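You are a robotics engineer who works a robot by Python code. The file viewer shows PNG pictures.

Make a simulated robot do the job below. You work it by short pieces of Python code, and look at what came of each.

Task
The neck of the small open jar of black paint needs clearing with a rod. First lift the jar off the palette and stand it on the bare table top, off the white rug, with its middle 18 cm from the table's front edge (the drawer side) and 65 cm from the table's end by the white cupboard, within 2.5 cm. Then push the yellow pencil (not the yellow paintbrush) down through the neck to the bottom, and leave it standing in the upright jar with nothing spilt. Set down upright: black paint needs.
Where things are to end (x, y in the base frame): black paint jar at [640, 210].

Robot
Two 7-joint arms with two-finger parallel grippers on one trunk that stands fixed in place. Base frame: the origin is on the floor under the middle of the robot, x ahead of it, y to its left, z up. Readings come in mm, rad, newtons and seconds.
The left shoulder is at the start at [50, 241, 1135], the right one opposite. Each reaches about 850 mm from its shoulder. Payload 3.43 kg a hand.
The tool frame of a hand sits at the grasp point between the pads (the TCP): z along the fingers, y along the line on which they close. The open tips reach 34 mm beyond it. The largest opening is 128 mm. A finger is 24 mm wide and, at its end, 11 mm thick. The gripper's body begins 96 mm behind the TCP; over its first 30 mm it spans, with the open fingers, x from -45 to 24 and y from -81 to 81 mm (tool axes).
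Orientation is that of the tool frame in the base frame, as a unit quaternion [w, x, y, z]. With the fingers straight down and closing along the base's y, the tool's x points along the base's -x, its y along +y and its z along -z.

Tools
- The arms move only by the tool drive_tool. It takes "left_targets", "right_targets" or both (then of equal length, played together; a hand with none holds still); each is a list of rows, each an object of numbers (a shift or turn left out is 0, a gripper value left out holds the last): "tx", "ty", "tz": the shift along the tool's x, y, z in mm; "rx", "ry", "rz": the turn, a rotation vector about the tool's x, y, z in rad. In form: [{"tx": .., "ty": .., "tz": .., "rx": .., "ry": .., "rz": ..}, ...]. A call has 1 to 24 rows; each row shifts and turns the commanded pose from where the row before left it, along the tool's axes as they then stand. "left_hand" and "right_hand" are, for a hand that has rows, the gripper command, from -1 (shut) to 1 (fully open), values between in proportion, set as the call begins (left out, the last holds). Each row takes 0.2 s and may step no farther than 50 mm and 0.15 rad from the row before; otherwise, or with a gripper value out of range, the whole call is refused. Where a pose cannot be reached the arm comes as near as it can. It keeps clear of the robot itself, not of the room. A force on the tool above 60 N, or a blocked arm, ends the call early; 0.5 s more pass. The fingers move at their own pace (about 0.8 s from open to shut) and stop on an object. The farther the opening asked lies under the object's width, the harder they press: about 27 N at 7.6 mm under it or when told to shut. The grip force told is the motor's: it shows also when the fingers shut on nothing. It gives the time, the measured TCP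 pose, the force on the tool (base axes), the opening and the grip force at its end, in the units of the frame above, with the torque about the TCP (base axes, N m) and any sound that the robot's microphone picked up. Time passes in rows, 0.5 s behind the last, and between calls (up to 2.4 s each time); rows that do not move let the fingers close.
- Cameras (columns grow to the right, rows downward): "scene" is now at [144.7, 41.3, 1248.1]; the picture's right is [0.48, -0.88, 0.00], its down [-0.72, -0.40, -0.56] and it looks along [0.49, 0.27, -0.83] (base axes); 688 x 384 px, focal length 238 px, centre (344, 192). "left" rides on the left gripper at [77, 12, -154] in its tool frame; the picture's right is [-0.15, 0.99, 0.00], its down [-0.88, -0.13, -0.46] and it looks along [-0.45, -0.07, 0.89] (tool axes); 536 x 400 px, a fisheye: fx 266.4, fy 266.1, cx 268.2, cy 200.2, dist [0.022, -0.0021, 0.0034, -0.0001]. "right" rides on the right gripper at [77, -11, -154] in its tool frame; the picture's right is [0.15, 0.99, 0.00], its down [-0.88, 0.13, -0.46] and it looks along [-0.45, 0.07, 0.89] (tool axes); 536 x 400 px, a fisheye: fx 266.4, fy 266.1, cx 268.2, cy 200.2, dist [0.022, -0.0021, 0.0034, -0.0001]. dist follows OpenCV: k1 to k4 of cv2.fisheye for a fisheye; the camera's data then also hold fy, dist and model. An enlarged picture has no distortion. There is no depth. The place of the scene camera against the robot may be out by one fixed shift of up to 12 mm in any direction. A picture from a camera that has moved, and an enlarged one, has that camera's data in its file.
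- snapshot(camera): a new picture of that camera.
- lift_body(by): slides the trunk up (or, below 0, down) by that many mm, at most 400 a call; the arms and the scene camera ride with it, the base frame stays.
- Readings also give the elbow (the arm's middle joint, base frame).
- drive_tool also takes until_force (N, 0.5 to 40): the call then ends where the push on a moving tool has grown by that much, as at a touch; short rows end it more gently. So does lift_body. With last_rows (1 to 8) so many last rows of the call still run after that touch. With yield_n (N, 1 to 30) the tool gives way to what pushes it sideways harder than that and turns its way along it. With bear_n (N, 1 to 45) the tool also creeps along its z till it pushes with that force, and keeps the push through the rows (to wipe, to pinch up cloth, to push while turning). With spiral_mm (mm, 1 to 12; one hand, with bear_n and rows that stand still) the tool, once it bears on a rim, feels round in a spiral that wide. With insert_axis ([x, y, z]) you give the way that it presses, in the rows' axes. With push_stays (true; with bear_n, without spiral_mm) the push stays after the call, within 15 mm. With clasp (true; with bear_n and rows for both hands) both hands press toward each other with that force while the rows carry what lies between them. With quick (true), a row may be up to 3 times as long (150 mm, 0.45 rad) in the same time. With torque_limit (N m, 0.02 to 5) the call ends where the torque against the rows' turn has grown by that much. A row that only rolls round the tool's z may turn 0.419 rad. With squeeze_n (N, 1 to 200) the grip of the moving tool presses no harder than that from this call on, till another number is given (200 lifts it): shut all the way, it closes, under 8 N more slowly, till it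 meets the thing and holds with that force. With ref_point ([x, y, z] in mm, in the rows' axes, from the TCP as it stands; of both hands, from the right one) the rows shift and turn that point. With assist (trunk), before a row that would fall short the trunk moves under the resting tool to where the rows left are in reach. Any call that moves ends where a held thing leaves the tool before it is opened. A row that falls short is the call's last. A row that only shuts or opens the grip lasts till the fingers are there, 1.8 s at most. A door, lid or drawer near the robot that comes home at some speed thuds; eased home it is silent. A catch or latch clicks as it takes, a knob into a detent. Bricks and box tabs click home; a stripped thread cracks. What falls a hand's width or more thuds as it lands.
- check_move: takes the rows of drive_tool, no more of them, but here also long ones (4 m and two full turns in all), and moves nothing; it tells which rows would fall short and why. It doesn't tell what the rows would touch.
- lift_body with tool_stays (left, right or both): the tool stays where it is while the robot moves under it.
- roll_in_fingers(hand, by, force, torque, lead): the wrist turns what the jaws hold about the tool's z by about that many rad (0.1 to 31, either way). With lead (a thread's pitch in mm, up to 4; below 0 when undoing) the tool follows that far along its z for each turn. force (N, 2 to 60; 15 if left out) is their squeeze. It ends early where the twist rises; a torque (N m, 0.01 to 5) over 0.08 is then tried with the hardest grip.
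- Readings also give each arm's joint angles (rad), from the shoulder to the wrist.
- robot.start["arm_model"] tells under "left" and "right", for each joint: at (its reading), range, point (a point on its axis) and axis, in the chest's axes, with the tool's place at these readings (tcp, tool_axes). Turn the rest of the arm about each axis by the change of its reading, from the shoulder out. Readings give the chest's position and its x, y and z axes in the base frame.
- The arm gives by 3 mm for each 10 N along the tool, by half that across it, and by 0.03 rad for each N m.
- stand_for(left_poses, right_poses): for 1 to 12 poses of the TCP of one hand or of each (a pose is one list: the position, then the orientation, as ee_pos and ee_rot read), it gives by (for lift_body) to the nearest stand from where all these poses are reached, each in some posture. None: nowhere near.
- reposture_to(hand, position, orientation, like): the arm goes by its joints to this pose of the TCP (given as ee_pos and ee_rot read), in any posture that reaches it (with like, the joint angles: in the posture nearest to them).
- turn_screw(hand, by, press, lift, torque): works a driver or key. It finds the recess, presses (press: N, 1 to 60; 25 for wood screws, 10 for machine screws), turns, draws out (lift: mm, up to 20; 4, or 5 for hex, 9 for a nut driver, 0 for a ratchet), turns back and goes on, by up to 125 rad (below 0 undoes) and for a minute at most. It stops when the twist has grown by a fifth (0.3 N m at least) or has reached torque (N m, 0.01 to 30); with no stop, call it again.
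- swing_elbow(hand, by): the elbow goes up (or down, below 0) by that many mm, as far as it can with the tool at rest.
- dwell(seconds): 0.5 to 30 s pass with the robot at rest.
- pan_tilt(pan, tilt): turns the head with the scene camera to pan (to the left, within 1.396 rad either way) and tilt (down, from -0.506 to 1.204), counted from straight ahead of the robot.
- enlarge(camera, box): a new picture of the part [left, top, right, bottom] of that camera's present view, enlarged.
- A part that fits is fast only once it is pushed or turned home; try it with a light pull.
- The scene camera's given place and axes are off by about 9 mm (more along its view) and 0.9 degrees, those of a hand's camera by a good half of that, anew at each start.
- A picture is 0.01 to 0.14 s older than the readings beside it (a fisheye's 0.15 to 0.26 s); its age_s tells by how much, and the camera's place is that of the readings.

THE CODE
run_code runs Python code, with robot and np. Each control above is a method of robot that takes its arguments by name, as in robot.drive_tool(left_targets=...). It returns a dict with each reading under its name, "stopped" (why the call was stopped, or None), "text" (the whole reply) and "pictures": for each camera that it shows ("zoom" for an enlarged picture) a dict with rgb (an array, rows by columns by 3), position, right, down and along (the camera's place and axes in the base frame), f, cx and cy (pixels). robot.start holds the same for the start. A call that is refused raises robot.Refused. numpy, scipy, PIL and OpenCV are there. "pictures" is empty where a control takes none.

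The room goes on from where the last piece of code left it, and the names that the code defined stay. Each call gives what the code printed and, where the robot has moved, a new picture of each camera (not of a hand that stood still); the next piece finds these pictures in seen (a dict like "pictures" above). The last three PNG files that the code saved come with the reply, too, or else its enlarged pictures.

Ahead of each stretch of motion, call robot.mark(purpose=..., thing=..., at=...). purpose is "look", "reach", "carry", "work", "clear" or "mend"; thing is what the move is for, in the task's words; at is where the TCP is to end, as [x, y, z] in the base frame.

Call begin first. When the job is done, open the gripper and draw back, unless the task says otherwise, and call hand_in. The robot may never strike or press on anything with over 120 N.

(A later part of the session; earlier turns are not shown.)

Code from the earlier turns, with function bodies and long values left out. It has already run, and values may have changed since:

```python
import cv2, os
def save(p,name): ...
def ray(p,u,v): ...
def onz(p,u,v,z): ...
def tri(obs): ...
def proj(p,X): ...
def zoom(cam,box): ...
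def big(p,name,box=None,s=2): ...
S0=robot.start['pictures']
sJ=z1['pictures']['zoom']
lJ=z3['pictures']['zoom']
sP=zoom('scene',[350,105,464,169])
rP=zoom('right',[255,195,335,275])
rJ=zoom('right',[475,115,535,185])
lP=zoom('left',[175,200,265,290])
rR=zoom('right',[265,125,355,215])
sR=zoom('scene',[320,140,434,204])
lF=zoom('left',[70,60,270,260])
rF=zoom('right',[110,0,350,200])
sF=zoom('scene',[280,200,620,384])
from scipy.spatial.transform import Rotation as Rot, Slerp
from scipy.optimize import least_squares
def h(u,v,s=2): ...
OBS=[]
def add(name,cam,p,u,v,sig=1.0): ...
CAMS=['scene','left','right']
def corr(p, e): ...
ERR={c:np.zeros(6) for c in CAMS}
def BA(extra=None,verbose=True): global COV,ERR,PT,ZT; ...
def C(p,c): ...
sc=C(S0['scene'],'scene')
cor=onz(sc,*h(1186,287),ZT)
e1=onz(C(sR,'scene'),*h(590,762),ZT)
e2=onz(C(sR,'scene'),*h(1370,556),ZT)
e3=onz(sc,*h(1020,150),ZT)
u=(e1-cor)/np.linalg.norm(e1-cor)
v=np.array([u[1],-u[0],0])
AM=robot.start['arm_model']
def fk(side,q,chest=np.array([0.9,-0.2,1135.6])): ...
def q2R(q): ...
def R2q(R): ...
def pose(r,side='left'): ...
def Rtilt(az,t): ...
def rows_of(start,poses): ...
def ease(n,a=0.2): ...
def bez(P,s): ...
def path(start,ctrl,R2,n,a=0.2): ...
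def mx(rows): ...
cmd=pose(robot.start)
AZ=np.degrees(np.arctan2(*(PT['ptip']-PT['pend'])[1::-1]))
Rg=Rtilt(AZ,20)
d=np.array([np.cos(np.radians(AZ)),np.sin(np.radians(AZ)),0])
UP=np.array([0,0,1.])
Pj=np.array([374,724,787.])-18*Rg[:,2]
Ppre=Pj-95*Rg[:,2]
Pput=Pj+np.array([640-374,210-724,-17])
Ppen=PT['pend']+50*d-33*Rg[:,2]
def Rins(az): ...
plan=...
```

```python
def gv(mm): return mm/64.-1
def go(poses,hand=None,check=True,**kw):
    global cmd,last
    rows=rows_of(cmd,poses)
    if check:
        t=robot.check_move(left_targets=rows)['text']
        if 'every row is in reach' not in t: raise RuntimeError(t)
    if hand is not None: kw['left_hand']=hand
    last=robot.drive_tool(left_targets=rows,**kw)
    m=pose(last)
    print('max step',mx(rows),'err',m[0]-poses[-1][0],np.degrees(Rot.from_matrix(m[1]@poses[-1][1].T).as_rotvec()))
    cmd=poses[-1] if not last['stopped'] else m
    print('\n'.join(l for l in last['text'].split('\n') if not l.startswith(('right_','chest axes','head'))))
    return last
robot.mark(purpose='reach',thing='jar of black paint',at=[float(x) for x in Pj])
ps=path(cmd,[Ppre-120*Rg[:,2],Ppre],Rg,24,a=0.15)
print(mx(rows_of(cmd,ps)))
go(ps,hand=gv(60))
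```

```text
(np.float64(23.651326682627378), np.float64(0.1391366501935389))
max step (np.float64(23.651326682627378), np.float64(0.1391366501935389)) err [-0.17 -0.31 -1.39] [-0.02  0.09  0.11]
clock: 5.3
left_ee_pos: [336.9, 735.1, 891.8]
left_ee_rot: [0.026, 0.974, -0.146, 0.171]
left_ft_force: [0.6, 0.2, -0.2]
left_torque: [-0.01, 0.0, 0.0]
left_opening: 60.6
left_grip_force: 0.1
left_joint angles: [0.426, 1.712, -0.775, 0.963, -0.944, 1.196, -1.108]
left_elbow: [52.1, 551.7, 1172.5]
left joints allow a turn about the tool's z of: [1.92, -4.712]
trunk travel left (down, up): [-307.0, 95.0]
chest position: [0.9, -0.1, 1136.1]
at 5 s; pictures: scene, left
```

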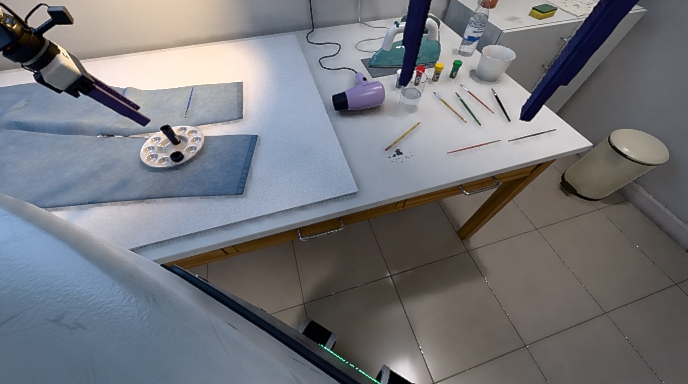

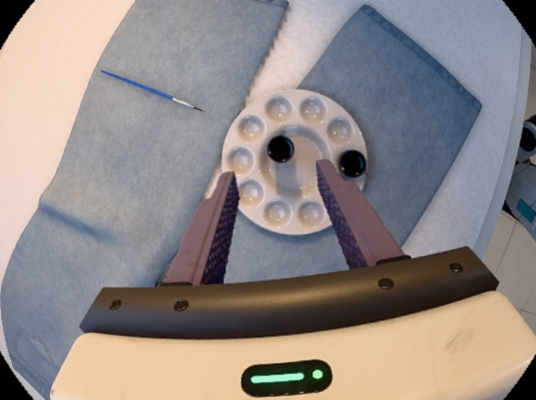

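```python
S1=dict(seen);pose1=pose(last)
l1=zoom('left',[240,105,330,195]); l1b=zoom('left',[180,70,390,280]); s1=zoom('scene',[105,95,219,159])
def gam(p,g=0.5): return {'rgb':np.clip((p['rgb']/255.)**g*255,0,255).astype('uint8')}
big(gam(l1),'a.png');big(l1b,'b.png');big(gam(s1,0.7),'c.png')
print(l1['position'],l1['f'],l1b['f'],s1['f'],s1['position'])
```

```text
[ 353.3  719.2 1062.8] 1489.0 591.5 1429.3 [ 144.7   41.3 1248.7]
at 5 s; pictures: a.png, b.png, c.png
```

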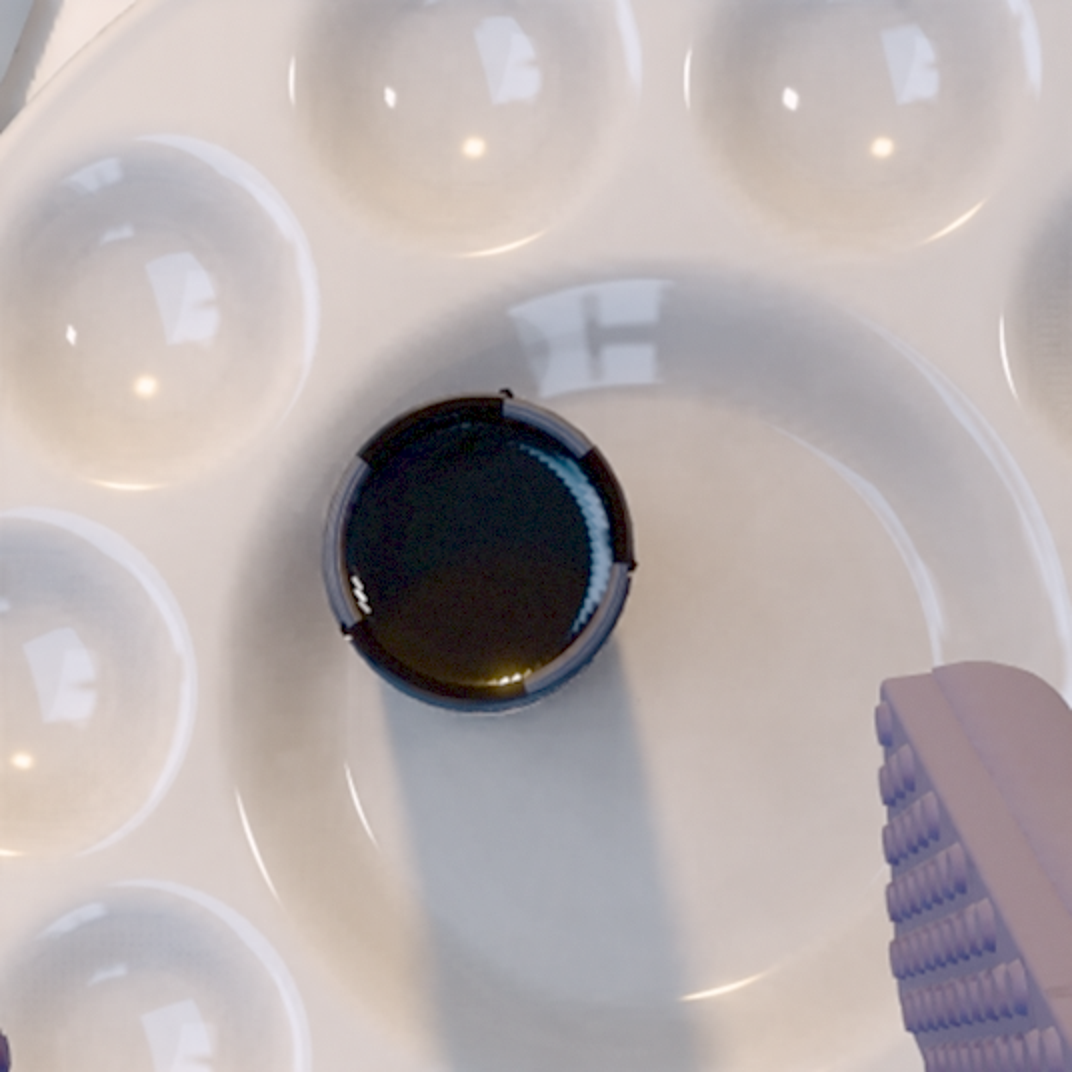

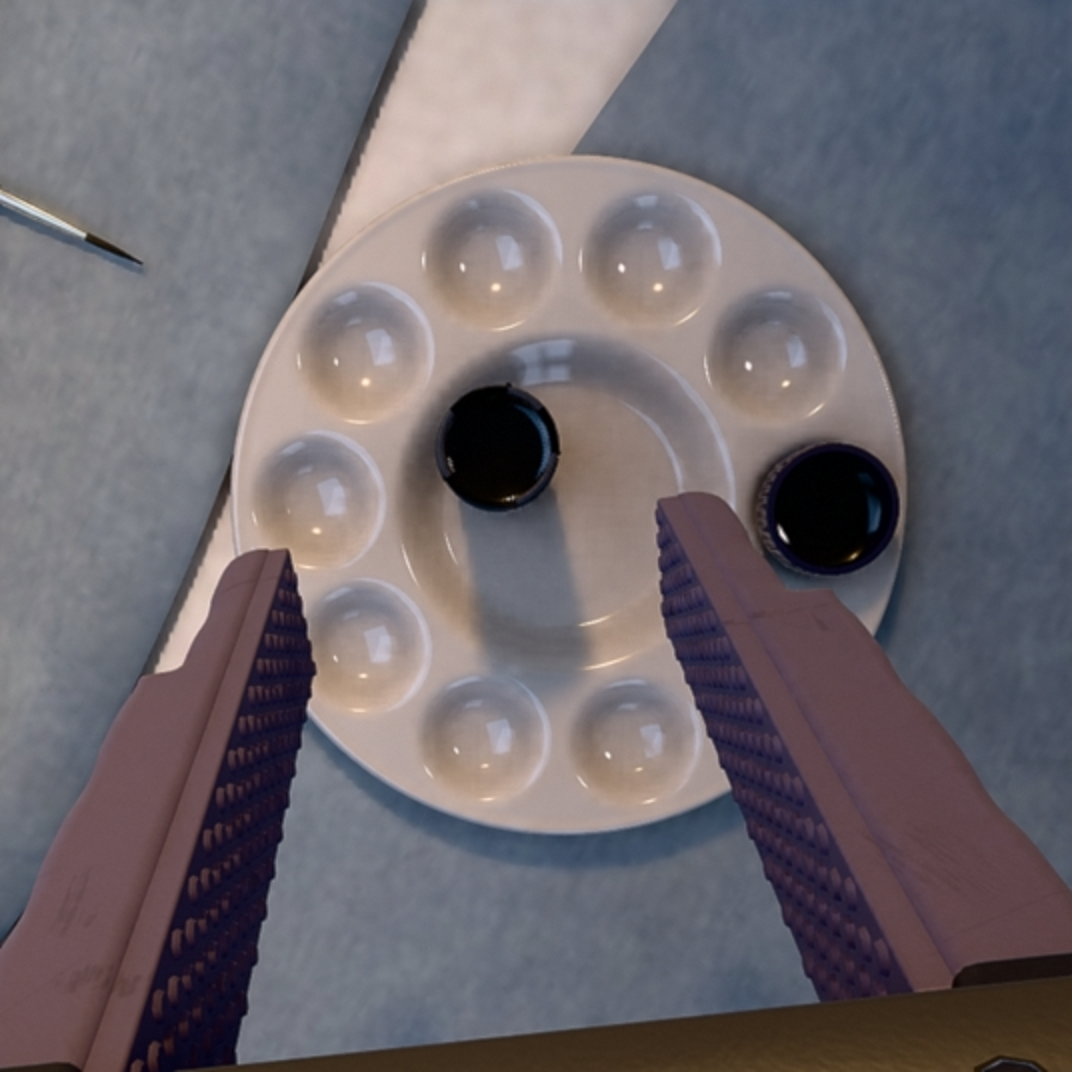

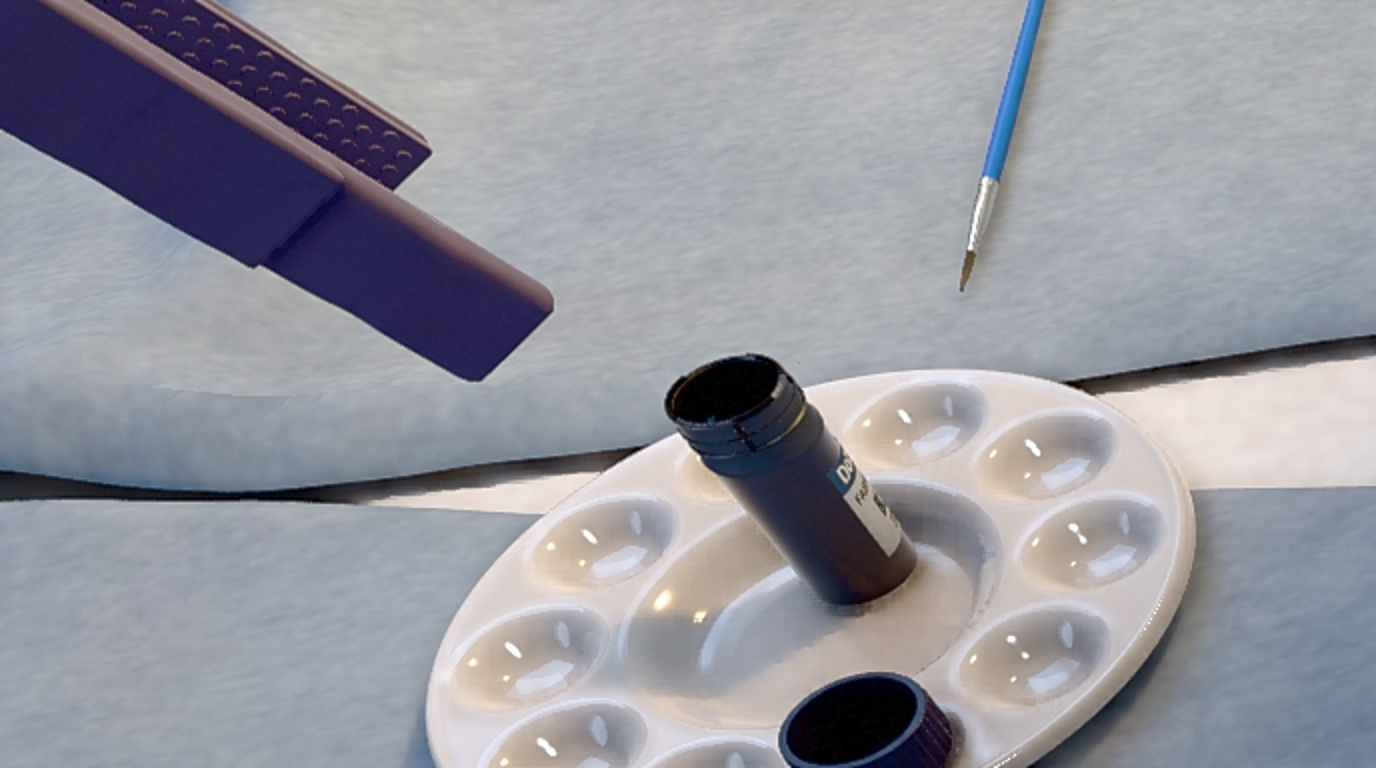

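```python
add('jar','left',l1,*h(478,548),2.5);add('cap','left',l1b,*h(835,509),1.2);add('brush','left',l1b,*h(142,264),1.2)
add('jar','scene',s1,*h(724,390),1.5);add('brush','scene',s1,*h(962,291),1.5)
BA()
def tool_ray(p,cam,u,v,ps):
    o,dd=ray(C(p,cam),u,v);return ps[1].T@(o-ps[0]),ps[1].T@dd
for q in [(288,548),(658,500),(315,665)]:
    o,dd=tool_ray(l1b,'left',*h(*q),pose1);print('tip',o+dd*(34-o[2])/dd[2])
J=PT['jar'];c1=C(l1,'left')
print('outer',np.linalg.norm(onz(c1,*h(324,548),J[2])-onz(c1,*h(633,548),J[2])),'inner',np.linalg.norm(onz(c1,*h(343,548),J[2])-onz(c1,*h(613,548),J[2])))
def overlay(p,cam,curves,name,s=2,g=0.6):
    im=cv2.resize(gam(p,g)['rgb'],None,fx=s,fy=s,interpolation=cv2.INTER_CUBIC);pc=C(p,cam)
    for k,cv in enumerate(curves):
        uv=np.array([(proj(pc,X)+.5)*s-.5 for X in cv])
        cv2.polylines(im,[np.round(uv*16).astype('int32')],False,[(0,255,0),(255,0,0),(0,160,255),(255,255,0)][k%4],1,cv2.LINE_AA,4)
    save(im,name)
def circ(c,r): a=np.linspace(0,2*np.pi,50);return np.array(c)+r*np.c_[np.cos(a),np.sin(a),0*a]
cs=[circ(J,12.5),circ(J-60*UP,12.5)]
overlay(s1,'scene',cs,'a.png');overlay(lJ,'left',cs,'b.png');overlay(rJ,'right',cs,'c.png')
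```

```text
cost 21.33536239955231 dof 65 ZT 738.9618066201157 2.660264638516409
scene [-0.32  0.41  0.37] [  3.93 -10.17  -4.81]
left [ 0.12  0.04 -0.35] [-4.35  0.22  0.26]
right [ 0.12 -0.1  -0.06] [-1.07 -4.28  0.53]
brush [453.79 778.95 755.97] [1.45 1.48 3.31]
cap [326.32 650.48 778.19] [0.74 0.71 2.7 ]
fA [234.46 301.59  -0.09] [2.83 3.13 0.99]
fB [555.25 -18.93  -0.03] [3.59 3.31 0.99]
fC [ 235.68 -340.47    0.03] [4.03 3.72 0.99]
fD [ 557.06 -661.85    0.14] [5.1  4.74 0.99]
fE [ 879.27 -984.79    0.01] [6.73 6.43 1.  ]
jar [370.71 717.18 811.96] [0.93 0.97 2.78]
pend [648.14 166.66 742.34] [2.16 1.86 2.75]
ptip [815.14 115.73 744.72] [3.56 2.39 3.59]
rug [476.61 171.84 746.47] [1.62 1.61 2.67]
t1 [629.94 147.3  738.97] [2.09 1.88 2.67]
t2 [619.1  133.14 738.96] [2.08 1.9  2.67]
t3 [630.51 107.61 738.94] [2.18 1.98 2.67]
t4 [657.94  95.89 738.96] [2.31 2.06 2.67]
t5 [634.57 164.9  738.99] [2.07 1.85 2.67]
tip [ 11.17 -30.12  34.  ]
tip [11.   32.14 34.  ]
tip [-11.12 -29.73  34.  ]
outer 25.542127973734335 inner 22.318705502668298
at 5 s; pictures: a.png, b.png, c.png
```

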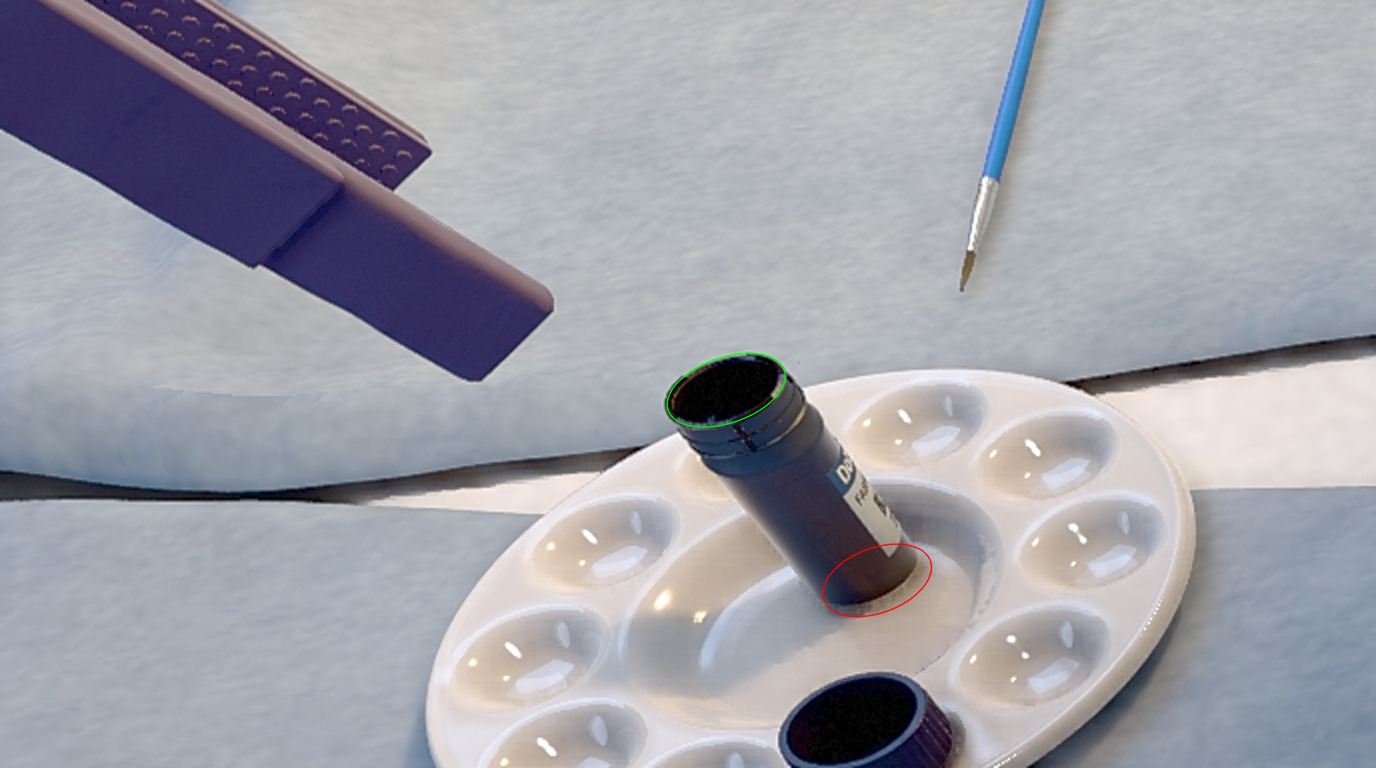

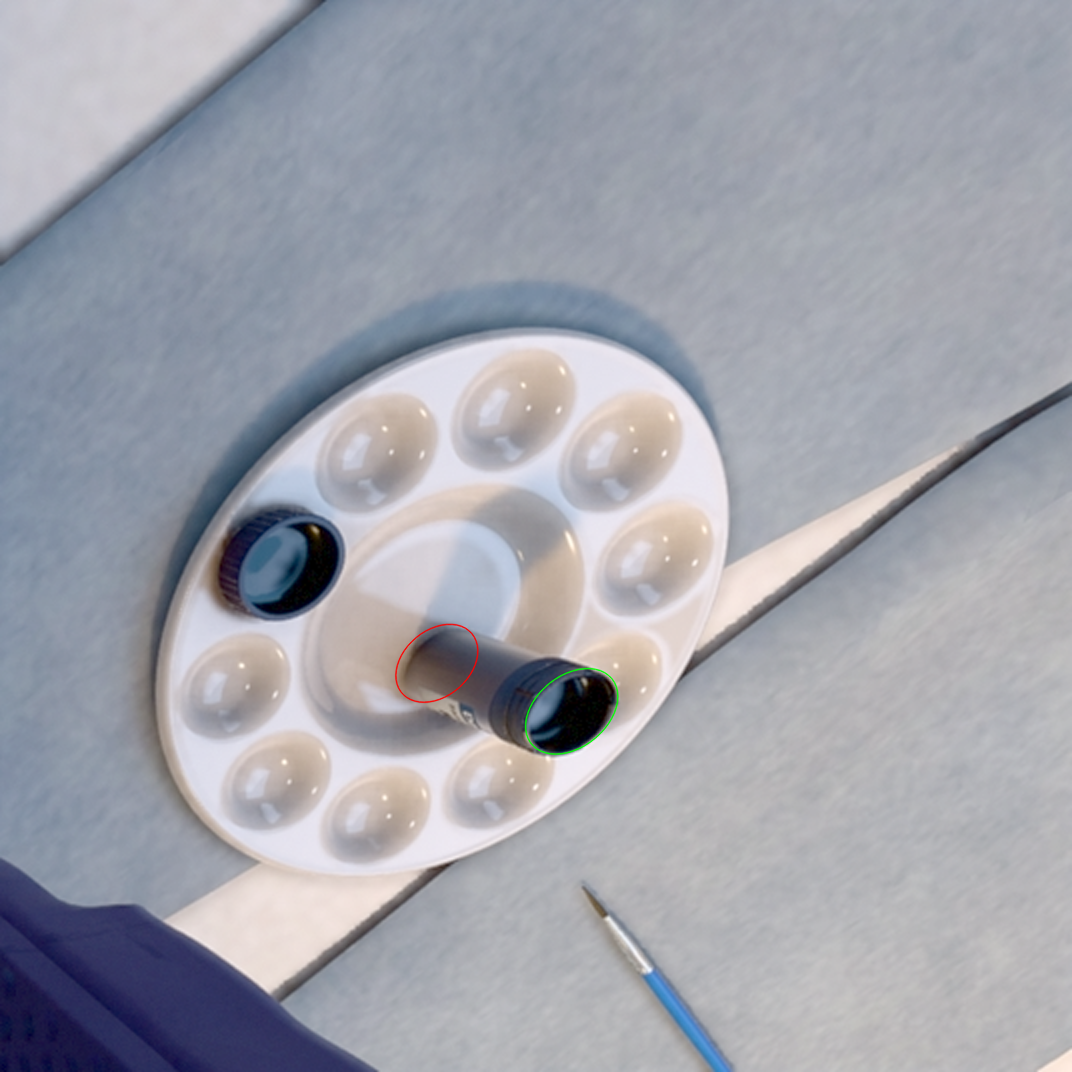

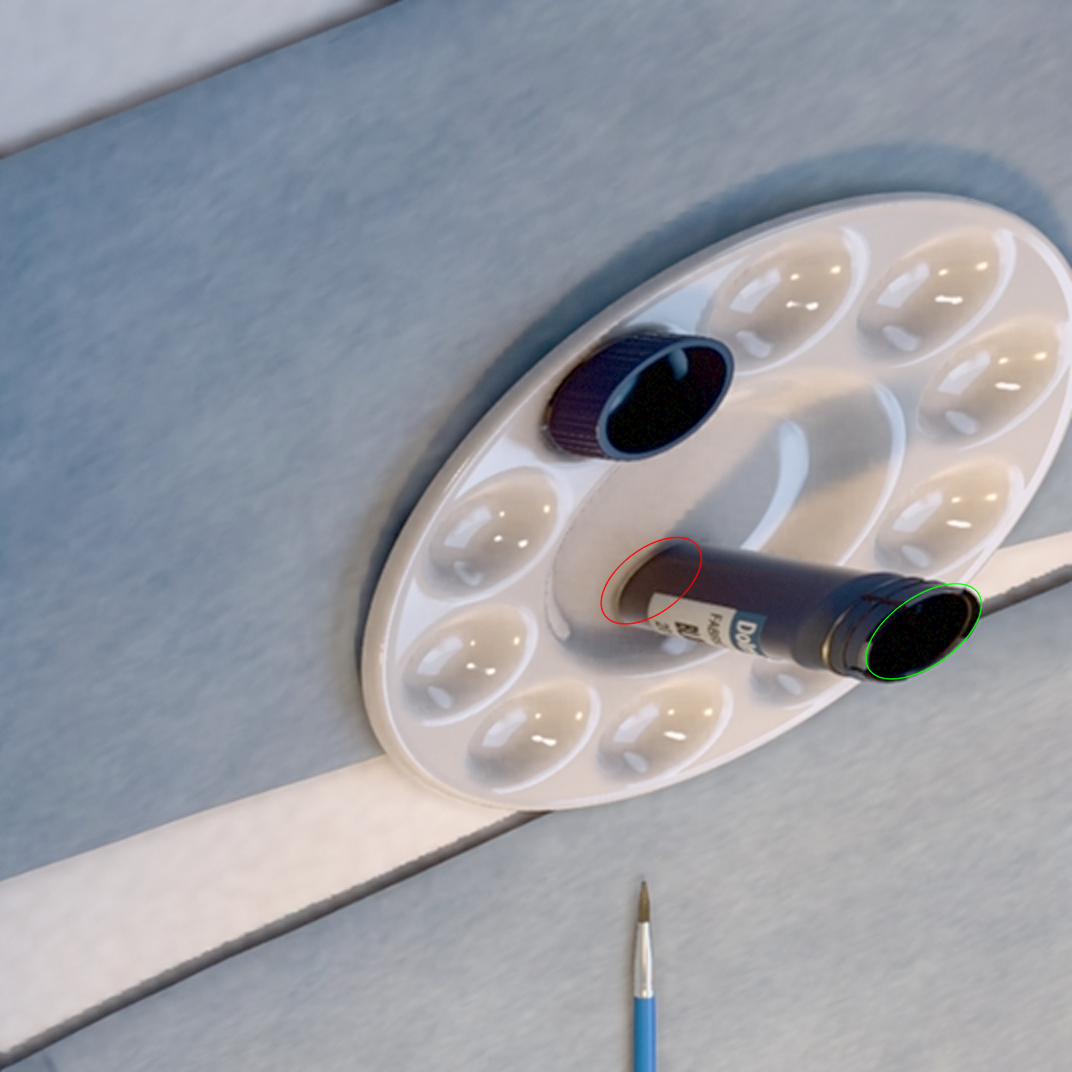

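```python
J0=np.array([371.,718.,812.])
Pj=np.array([J0[0],J0[1],796.])-12*Rg[:,2]
robot.mark(purpose='reach',thing='jar of black paint',at=[float(x) for x in Pj])
go(path(cmd,[Pj-60*Rg[:,2],Pj],Rg,7,a=0.35))
l2=zoom('left',[200,110,360,270]);s2=zoom('scene',[115,100,229,164]);pose2=pose(last)
overlay(l2,'left',[circ(J,12.5),circ(J-57*UP,12)],'a.png');big(gam(s2,.7),'b.png')
```

```text
max step (np.float64(19.984082095889484), np.float64(1.1795287123807718e-16)) err [ 0.22 -0.71 -1.28] [-0.01 -0.03  0.01]
clock: 7.2
left_ee_pos: [367.3, 718.5, 806.0]
left_ee_rot: [0.026, 0.974, -0.147, 0.172]
left_ft_force: [0.5, -1.1, 0.6]
left_torque: [0.0, 0.0, -0.02]
left_opening: 60.6
left_grip_force: 0.0
left_joint angles: [0.415, 1.52, -0.764, 0.909, -1.068, 1.084, -1.084]
left_elbow: [73.6, 551.8, 1113.5]
left joints allow a turn about the tool's z of: [1.92, -4.014]
trunk travel left (down, up): [-307.0, 95.0]
chest position: [0.9, -0.2, 1136.1]
at 7 s; pictures: scene, left, a.png, b.png
```

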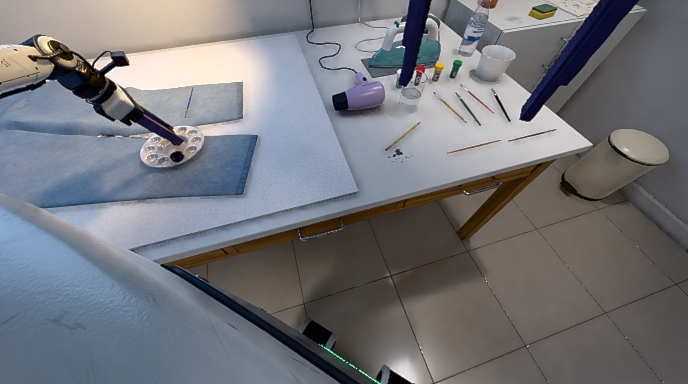

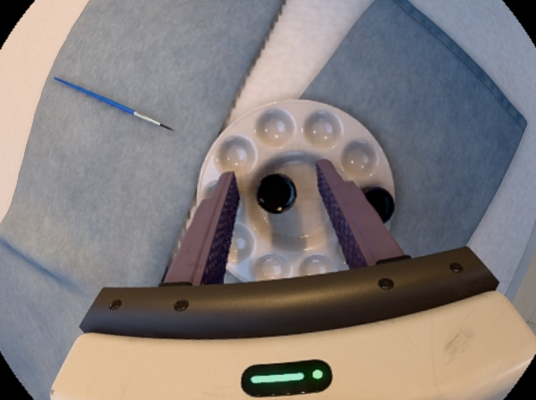

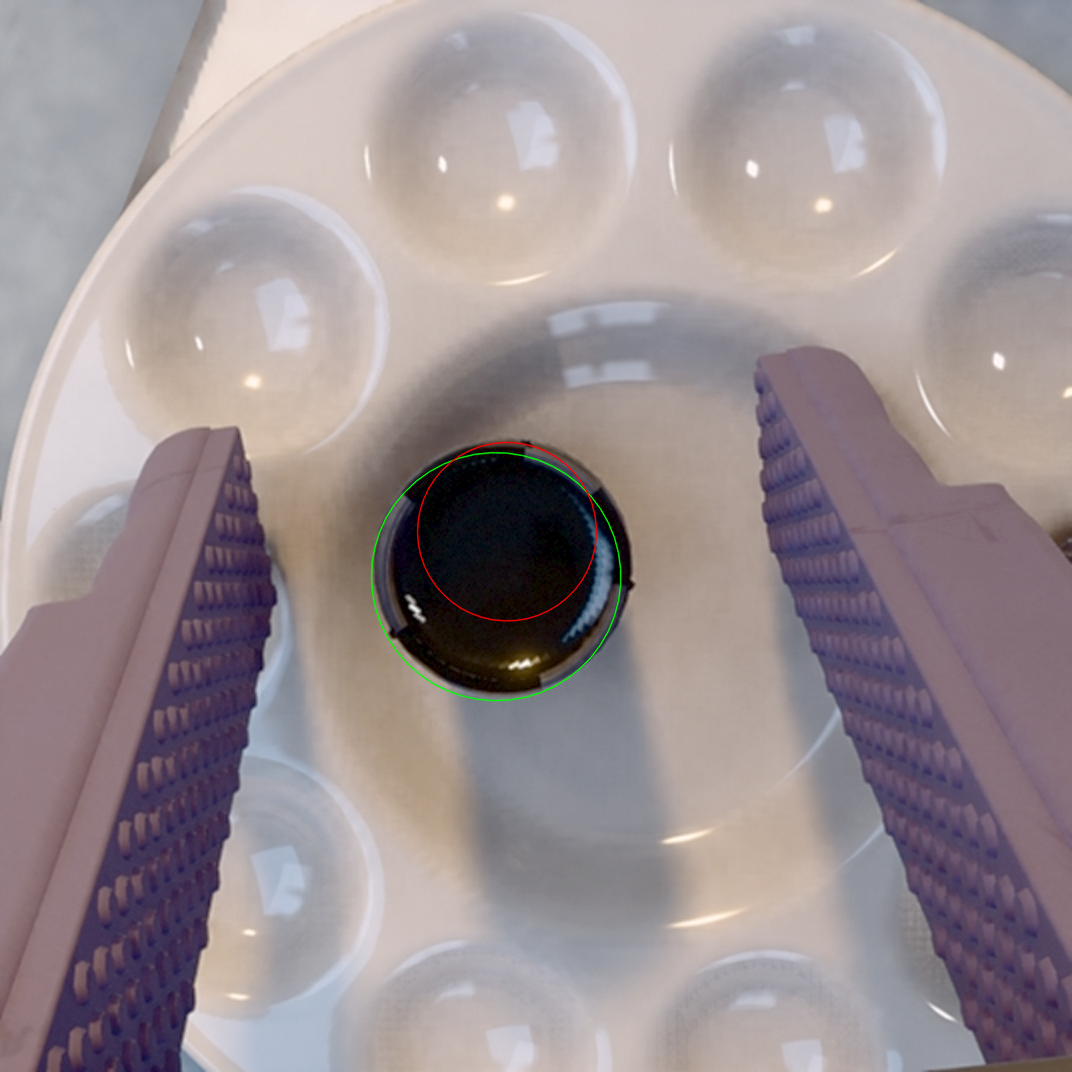

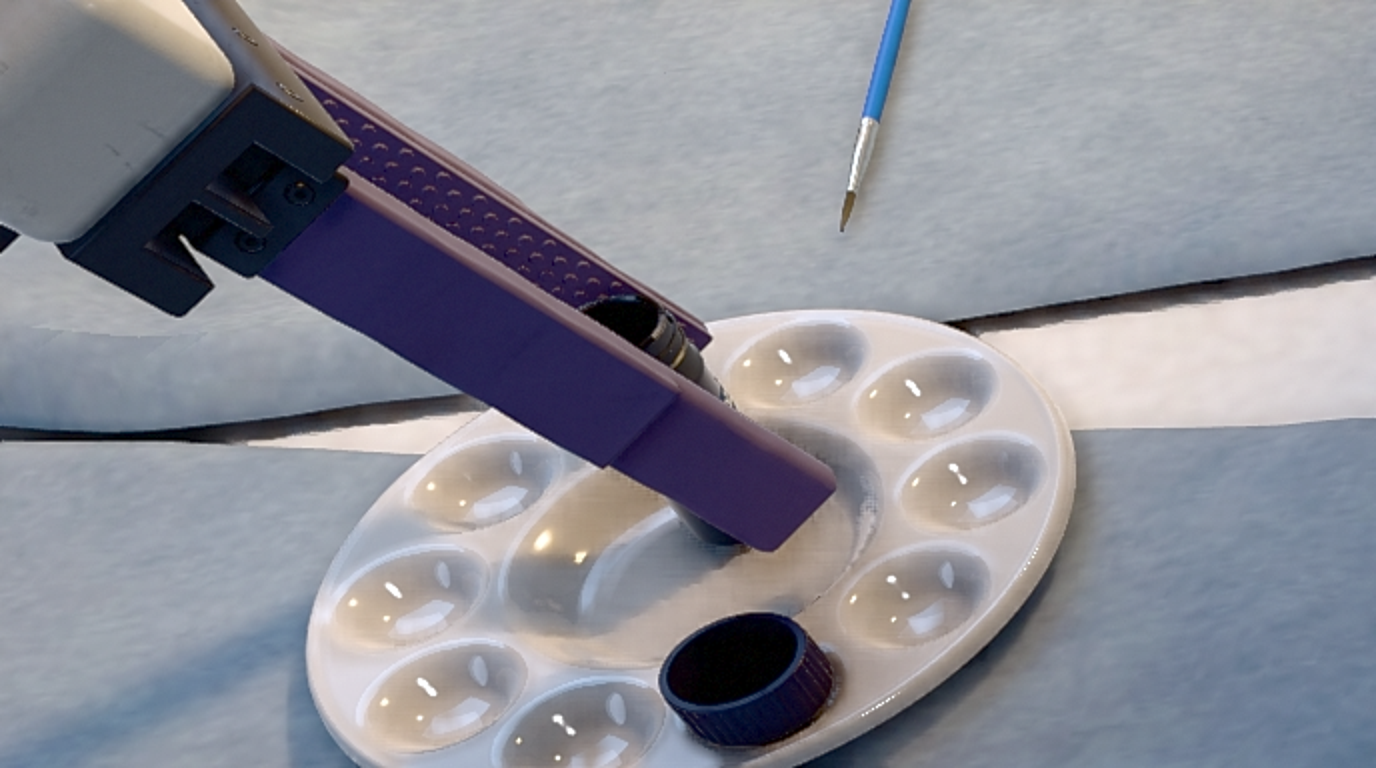

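```python
go([cmd],hand=-1,check=False,squeeze_n=12)
l3=zoom('left',[200,110,360,270]);pose3=pose(last)
overlay(l3,'left',[circ(J,12.5)],'a.png')
```

```text
max step (np.float64(0.0), np.float64(0.0)) err [-0.08 -0.91 -1.48] [-0.01 -0.03  0.01]
clock: 9.5
left_ee_pos: [367.0, 718.3, 805.8]
left_ee_rot: [0.026, 0.974, -0.147, 0.172]
left_ft_force: [-0.7, -0.6, 0.2]
left_mean force: [-0.14, 0.06, -0.1]
left_torque: [0.0, -0.01, 0.0]
left_opening: 24.3
left_grip_force: 10.4
left_joint angles: [0.414, 1.52, -0.764, 0.911, -1.065, 1.082, -1.084]
left_elbow: [73.8, 548.8, 1116.3]
left joints allow a turn about the tool's z of: [1.92, -4.014]
trunk travel left (down, up): [-307.0, 95.0]
chest position: [0.9, -0.2, 1136.1]
at 10 s; pictures: scene, left, a.png
```

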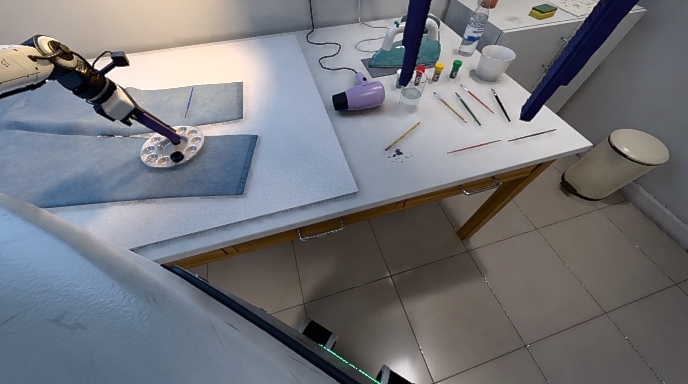

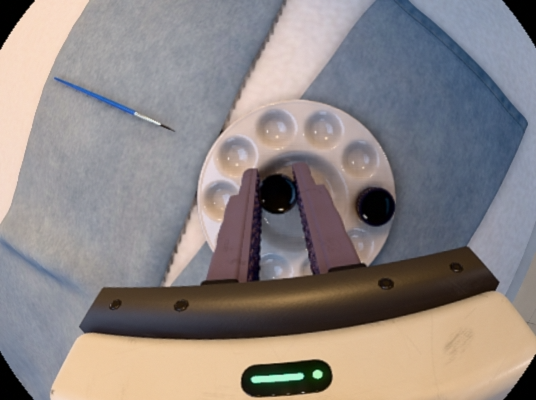

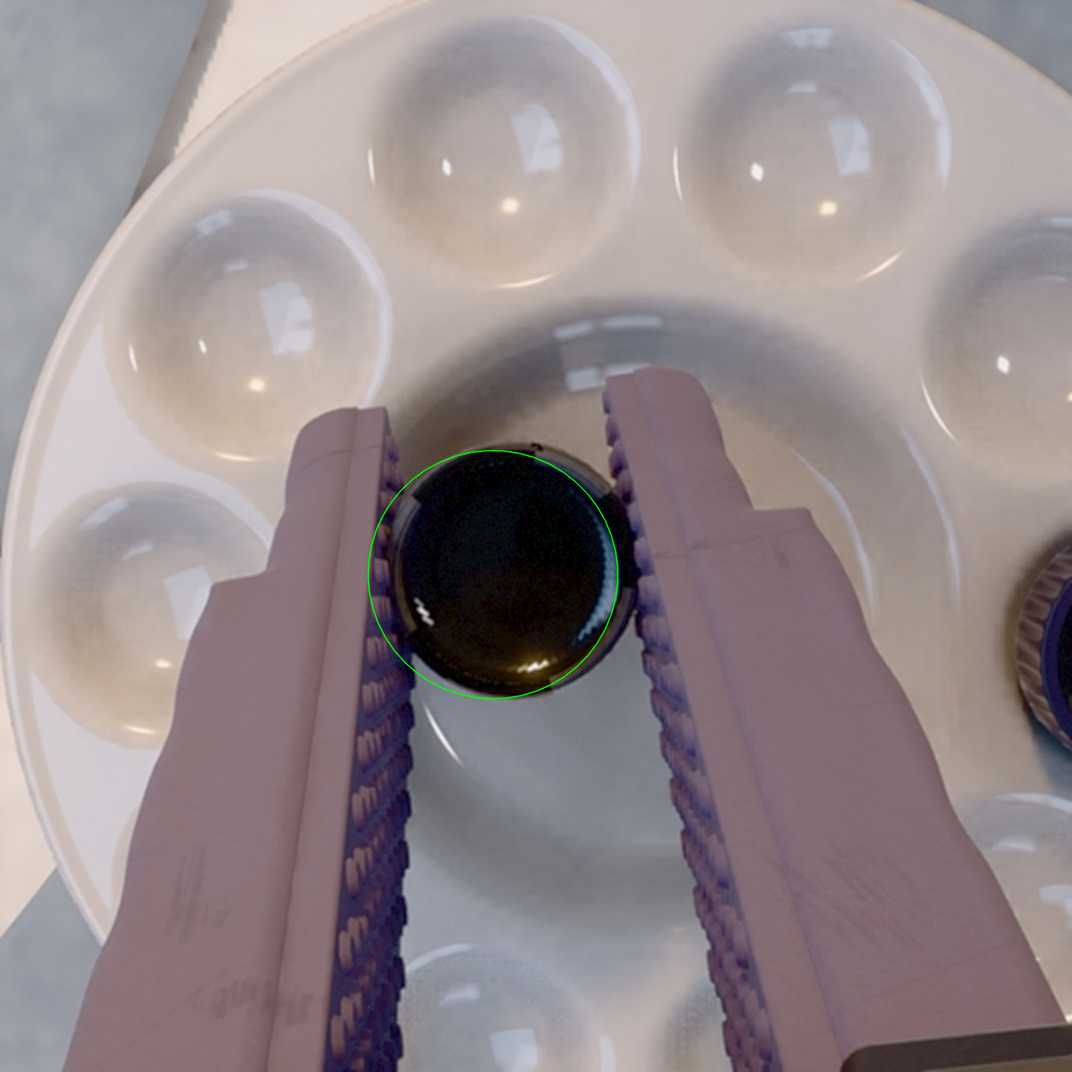

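```python
Pput=np.array([640-3.7,210+1.3,790.])
robot.mark(purpose='carry',thing='jar of black paint',at=[float(x) for x in Pput])
Pa=Pput+13*UP
go(path(cmd,[cmd[0]+70*UP,cmd[0]+100*UP,Pa+100*UP,Pa+60*UP,Pa],Rg,24,a=0.33))
l4=zoom('left',[200,110,360,270]);pose4=pose(last);s4=zoom('scene',[330,105,444,169]);r4=zoom('right',[275,165,365,255])
big(gam(l4,.7),'a.png');big(gam(s4,.7),'b.png');big(gam(r4,.7),'c.png')
```

```text
max step (np.float64(40.3928409757331), np.float64(3.4694469519536138e-18)) err [ 0.  -1.  -0.1] [-0.01 -0.03  0.01]
clock: 14.6
left_ee_pos: [636.3, 210.3, 802.9]
left_ee_rot: [0.026, 0.974, -0.147, 0.172]
left_ft_force: [0.5, 0.0, -0.5]
left_torque: [0.0, -0.02, 0.02]
left_opening: 24.5
left_grip_force: 10.4
left_joint angles: [0.991, 0.478, -0.892, 1.23, -2.262, 1.379, 0.23]
left_elbow: [292.8, 368.0, 992.6]
left joints allow a turn about the tool's z of: [3.316, -3.142]
trunk travel left (down, up): [-307.0, 95.0]
chest position: [0.9, -0.2, 1136.1]
at 15 s; pictures: scene, left, a.png, b.png, c.png
```

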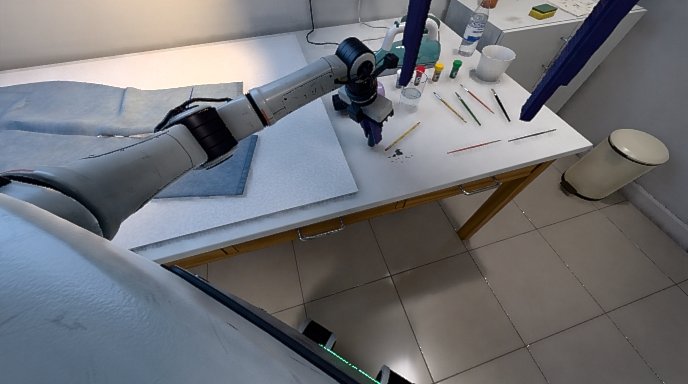

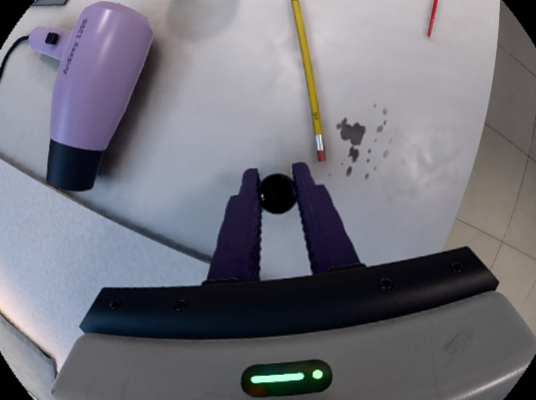

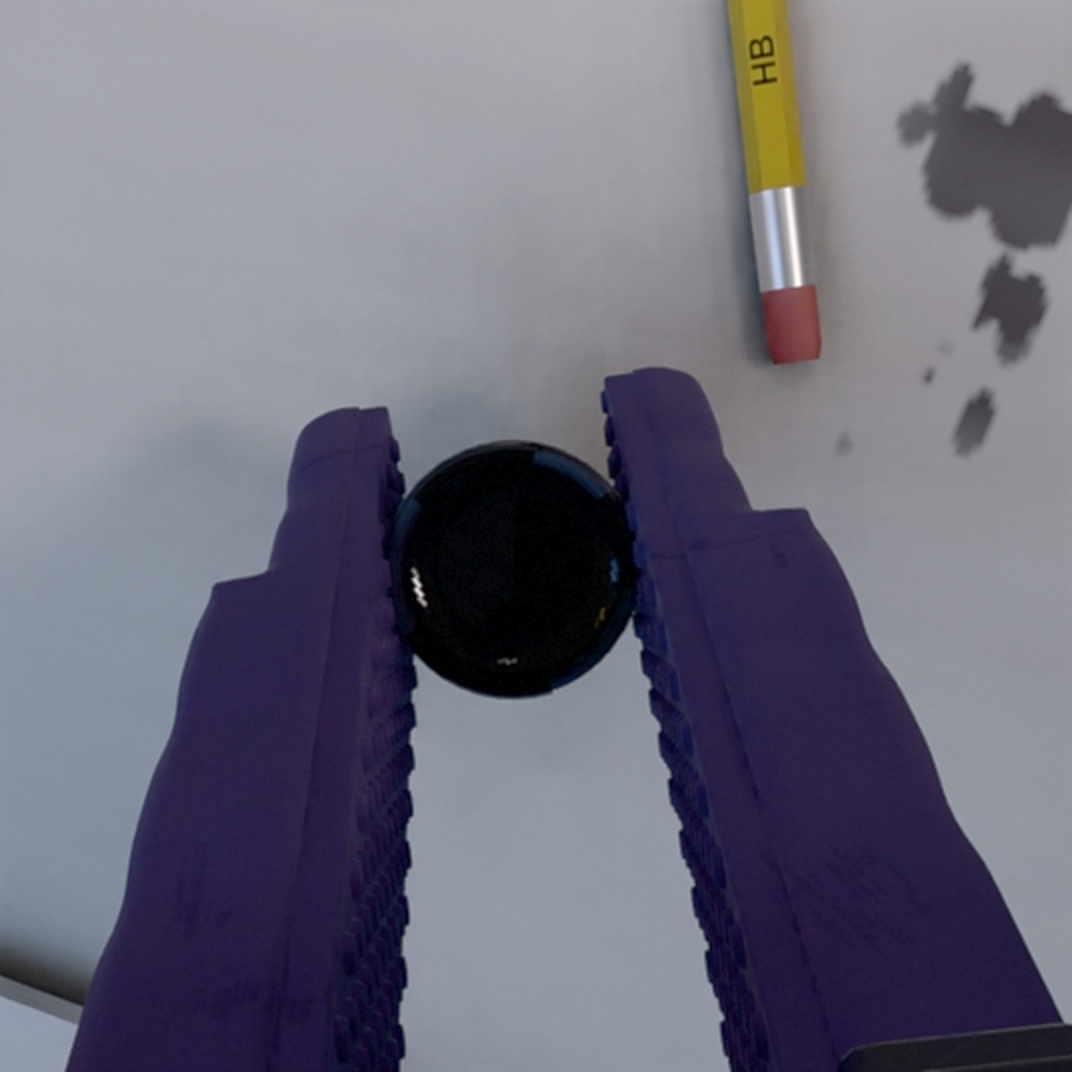

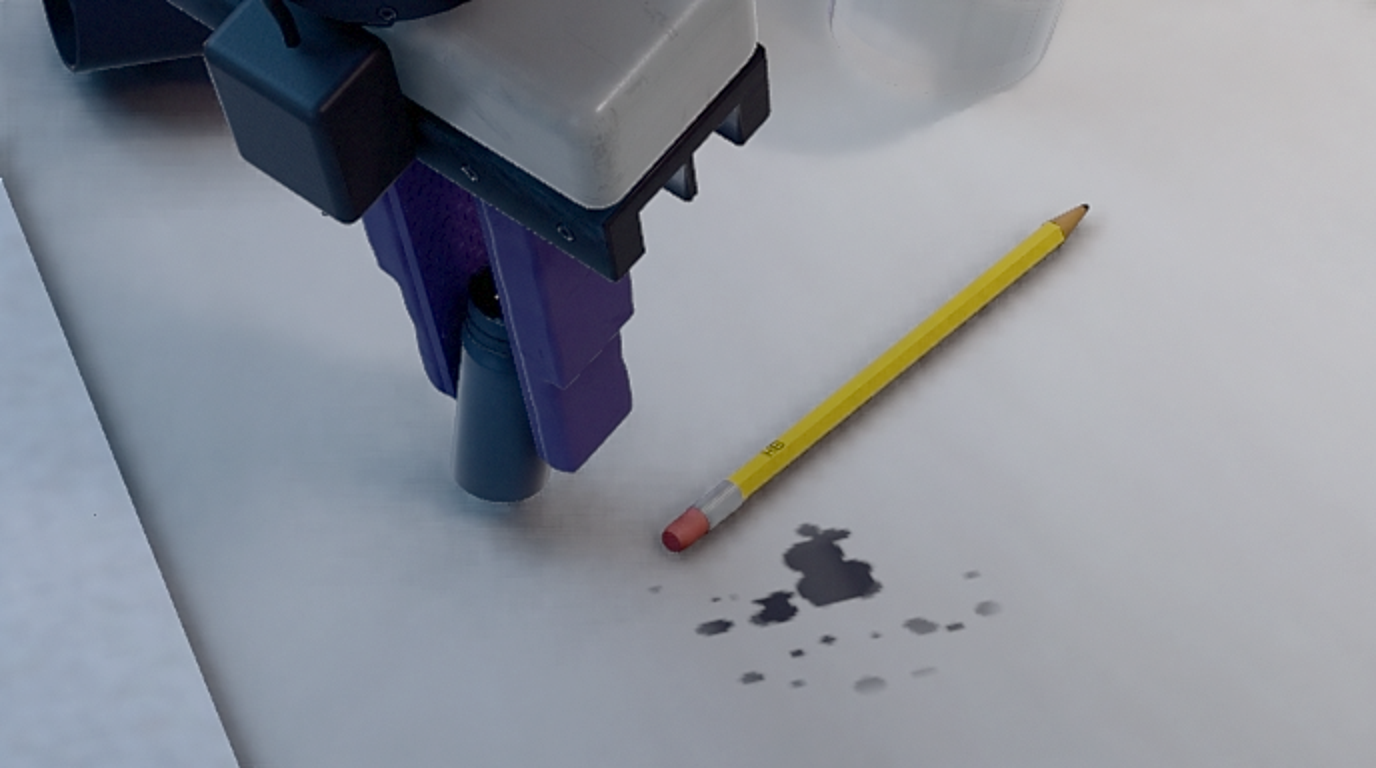

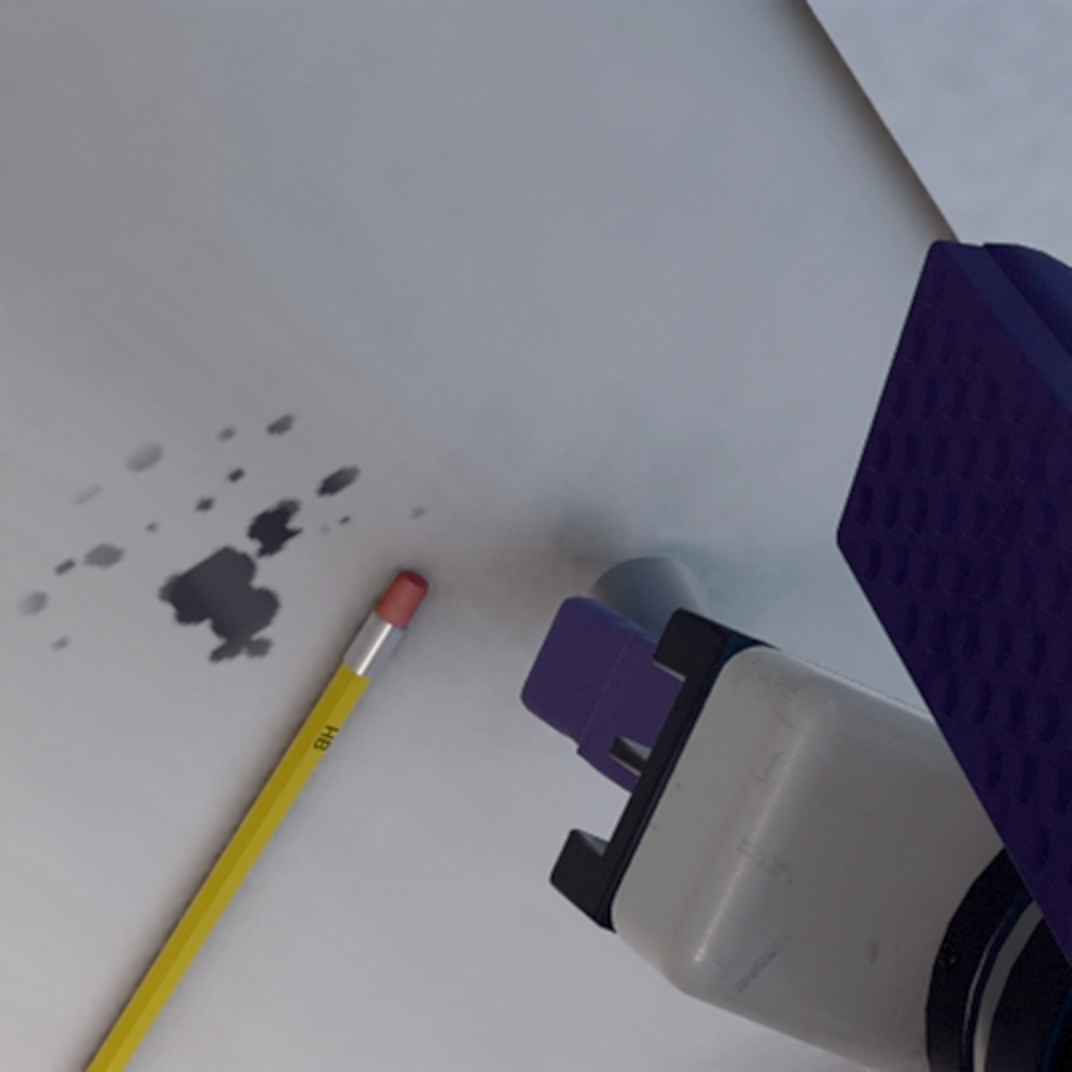

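```python
add('jar','left',l2,*h(502,570),2.5)
add('t1','left',l4,*h(974,422),1.5);add('t5','left',l4,*h(843,443),1.5);add('pend','left',l4,*h(797,362),1.5)
def extra(E,P,zt):
    r=[]
    pc=corr(l3,E['left']);pts=[]
    for q in [(386,407),(608,377)]:
        o,dd=ray(pc,*h(*q));o=pose3[1].T@(o-pose3[0]);dd=pose3[1].T@dd;pts.append(o+dd*(34-o[2])/dd[2])
    r.append((pts[0][1]+pts[1][1])/2/0.3)
    r.append(((pts[0][0]+pts[1][0])/2-11.2)/0.7)
    return r
BA(extra)
n=10
go([(cmd[0]-2.0*(i+1)*UP,Rg) for i in range(n)],until_force=2.5)
```

```text
cost 27.29783423183452 dof 75 ZT 740.7873811942318 2.1996574963125655
scene [-0.35  0.31  0.5 ] [  4.58 -10.47  -4.25]
left [ 0.19  0.19 -0.21] [-6.67  0.76 -0.84]
right [ 0.14 -0.05  0.1 ] [-0.9  -5.57  1.39]
brush [454.59 780.12 756.22] [0.62 0.87 2.46]
cap [326.59 651.44 778.32] [0.52 0.5  2.09]
fA [233.28 304.03  -0.08] [2.29 2.06 0.99]
fB [553.38 -16.77  -0.02] [2.81 1.89 0.99]
fC [ 233.66 -337.46    0.04] [2.88 2.39 0.99]
fD [ 553.96 -658.14    0.13] [3.66 3.06 0.99]
fE [ 874.51 -979.79   -0.02] [5.03 4.3  1.  ]
jar [371.4  718.34 812.11] [0.46 0.42 2.14]
pend [645.39 166.39 744.47] [0.55 0.48 2.27]
ptip [812.08 115.55 745.76] [2.71 0.97 3.45]
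rug [475.   171.76 748.43] [0.76 0.41 2.14]
t1 [627.49 147.19 740.8 ] [0.57 0.51 2.2 ]
t2 [616.67 133.09 740.79] [0.67 0.56 2.21]
t3 [627.94 107.68 740.77] [0.71 0.61 2.21]
t4 [655.18  95.98 740.79] [0.74 0.65 2.22]
t5 [632.21 164.65 740.8 ] [0.55 0.48 2.2 ]
max step (np.float64(2.0), np.float64(5.554778631783721e-17)) err [ 0.4 -0.7  8.4] [-0.01 -0.03  0.01]
clock: 16.7
left_ee_pos: [636.7, 210.6, 791.4]
left_ee_rot: [0.026, 0.974, -0.147, 0.172]
left_ft_force: [-0.5, 0.5, 0.9]
left_torque: [-0.02, 0.01, -0.01]
left_opening: 24.5
left_grip_force: 10.2
left_joint angles: [0.977, 0.475, -0.901, 1.215, -2.267, 1.354, 0.227]
left_elbow: [292.7, 371.0, 989.1]
left joints allow a turn about the tool's z of: [3.316, -3.142]
trunk travel left (down, up): [-307.0, 94.0]
chest position: [0.8, -0.2, 1136.1]
stopped in row 8 (left hand): the force on the tool changed by as much as was asked; the commanded pose now lies on the row's line, as far along as the tool got
at 17 s; pictures: scene, left
```

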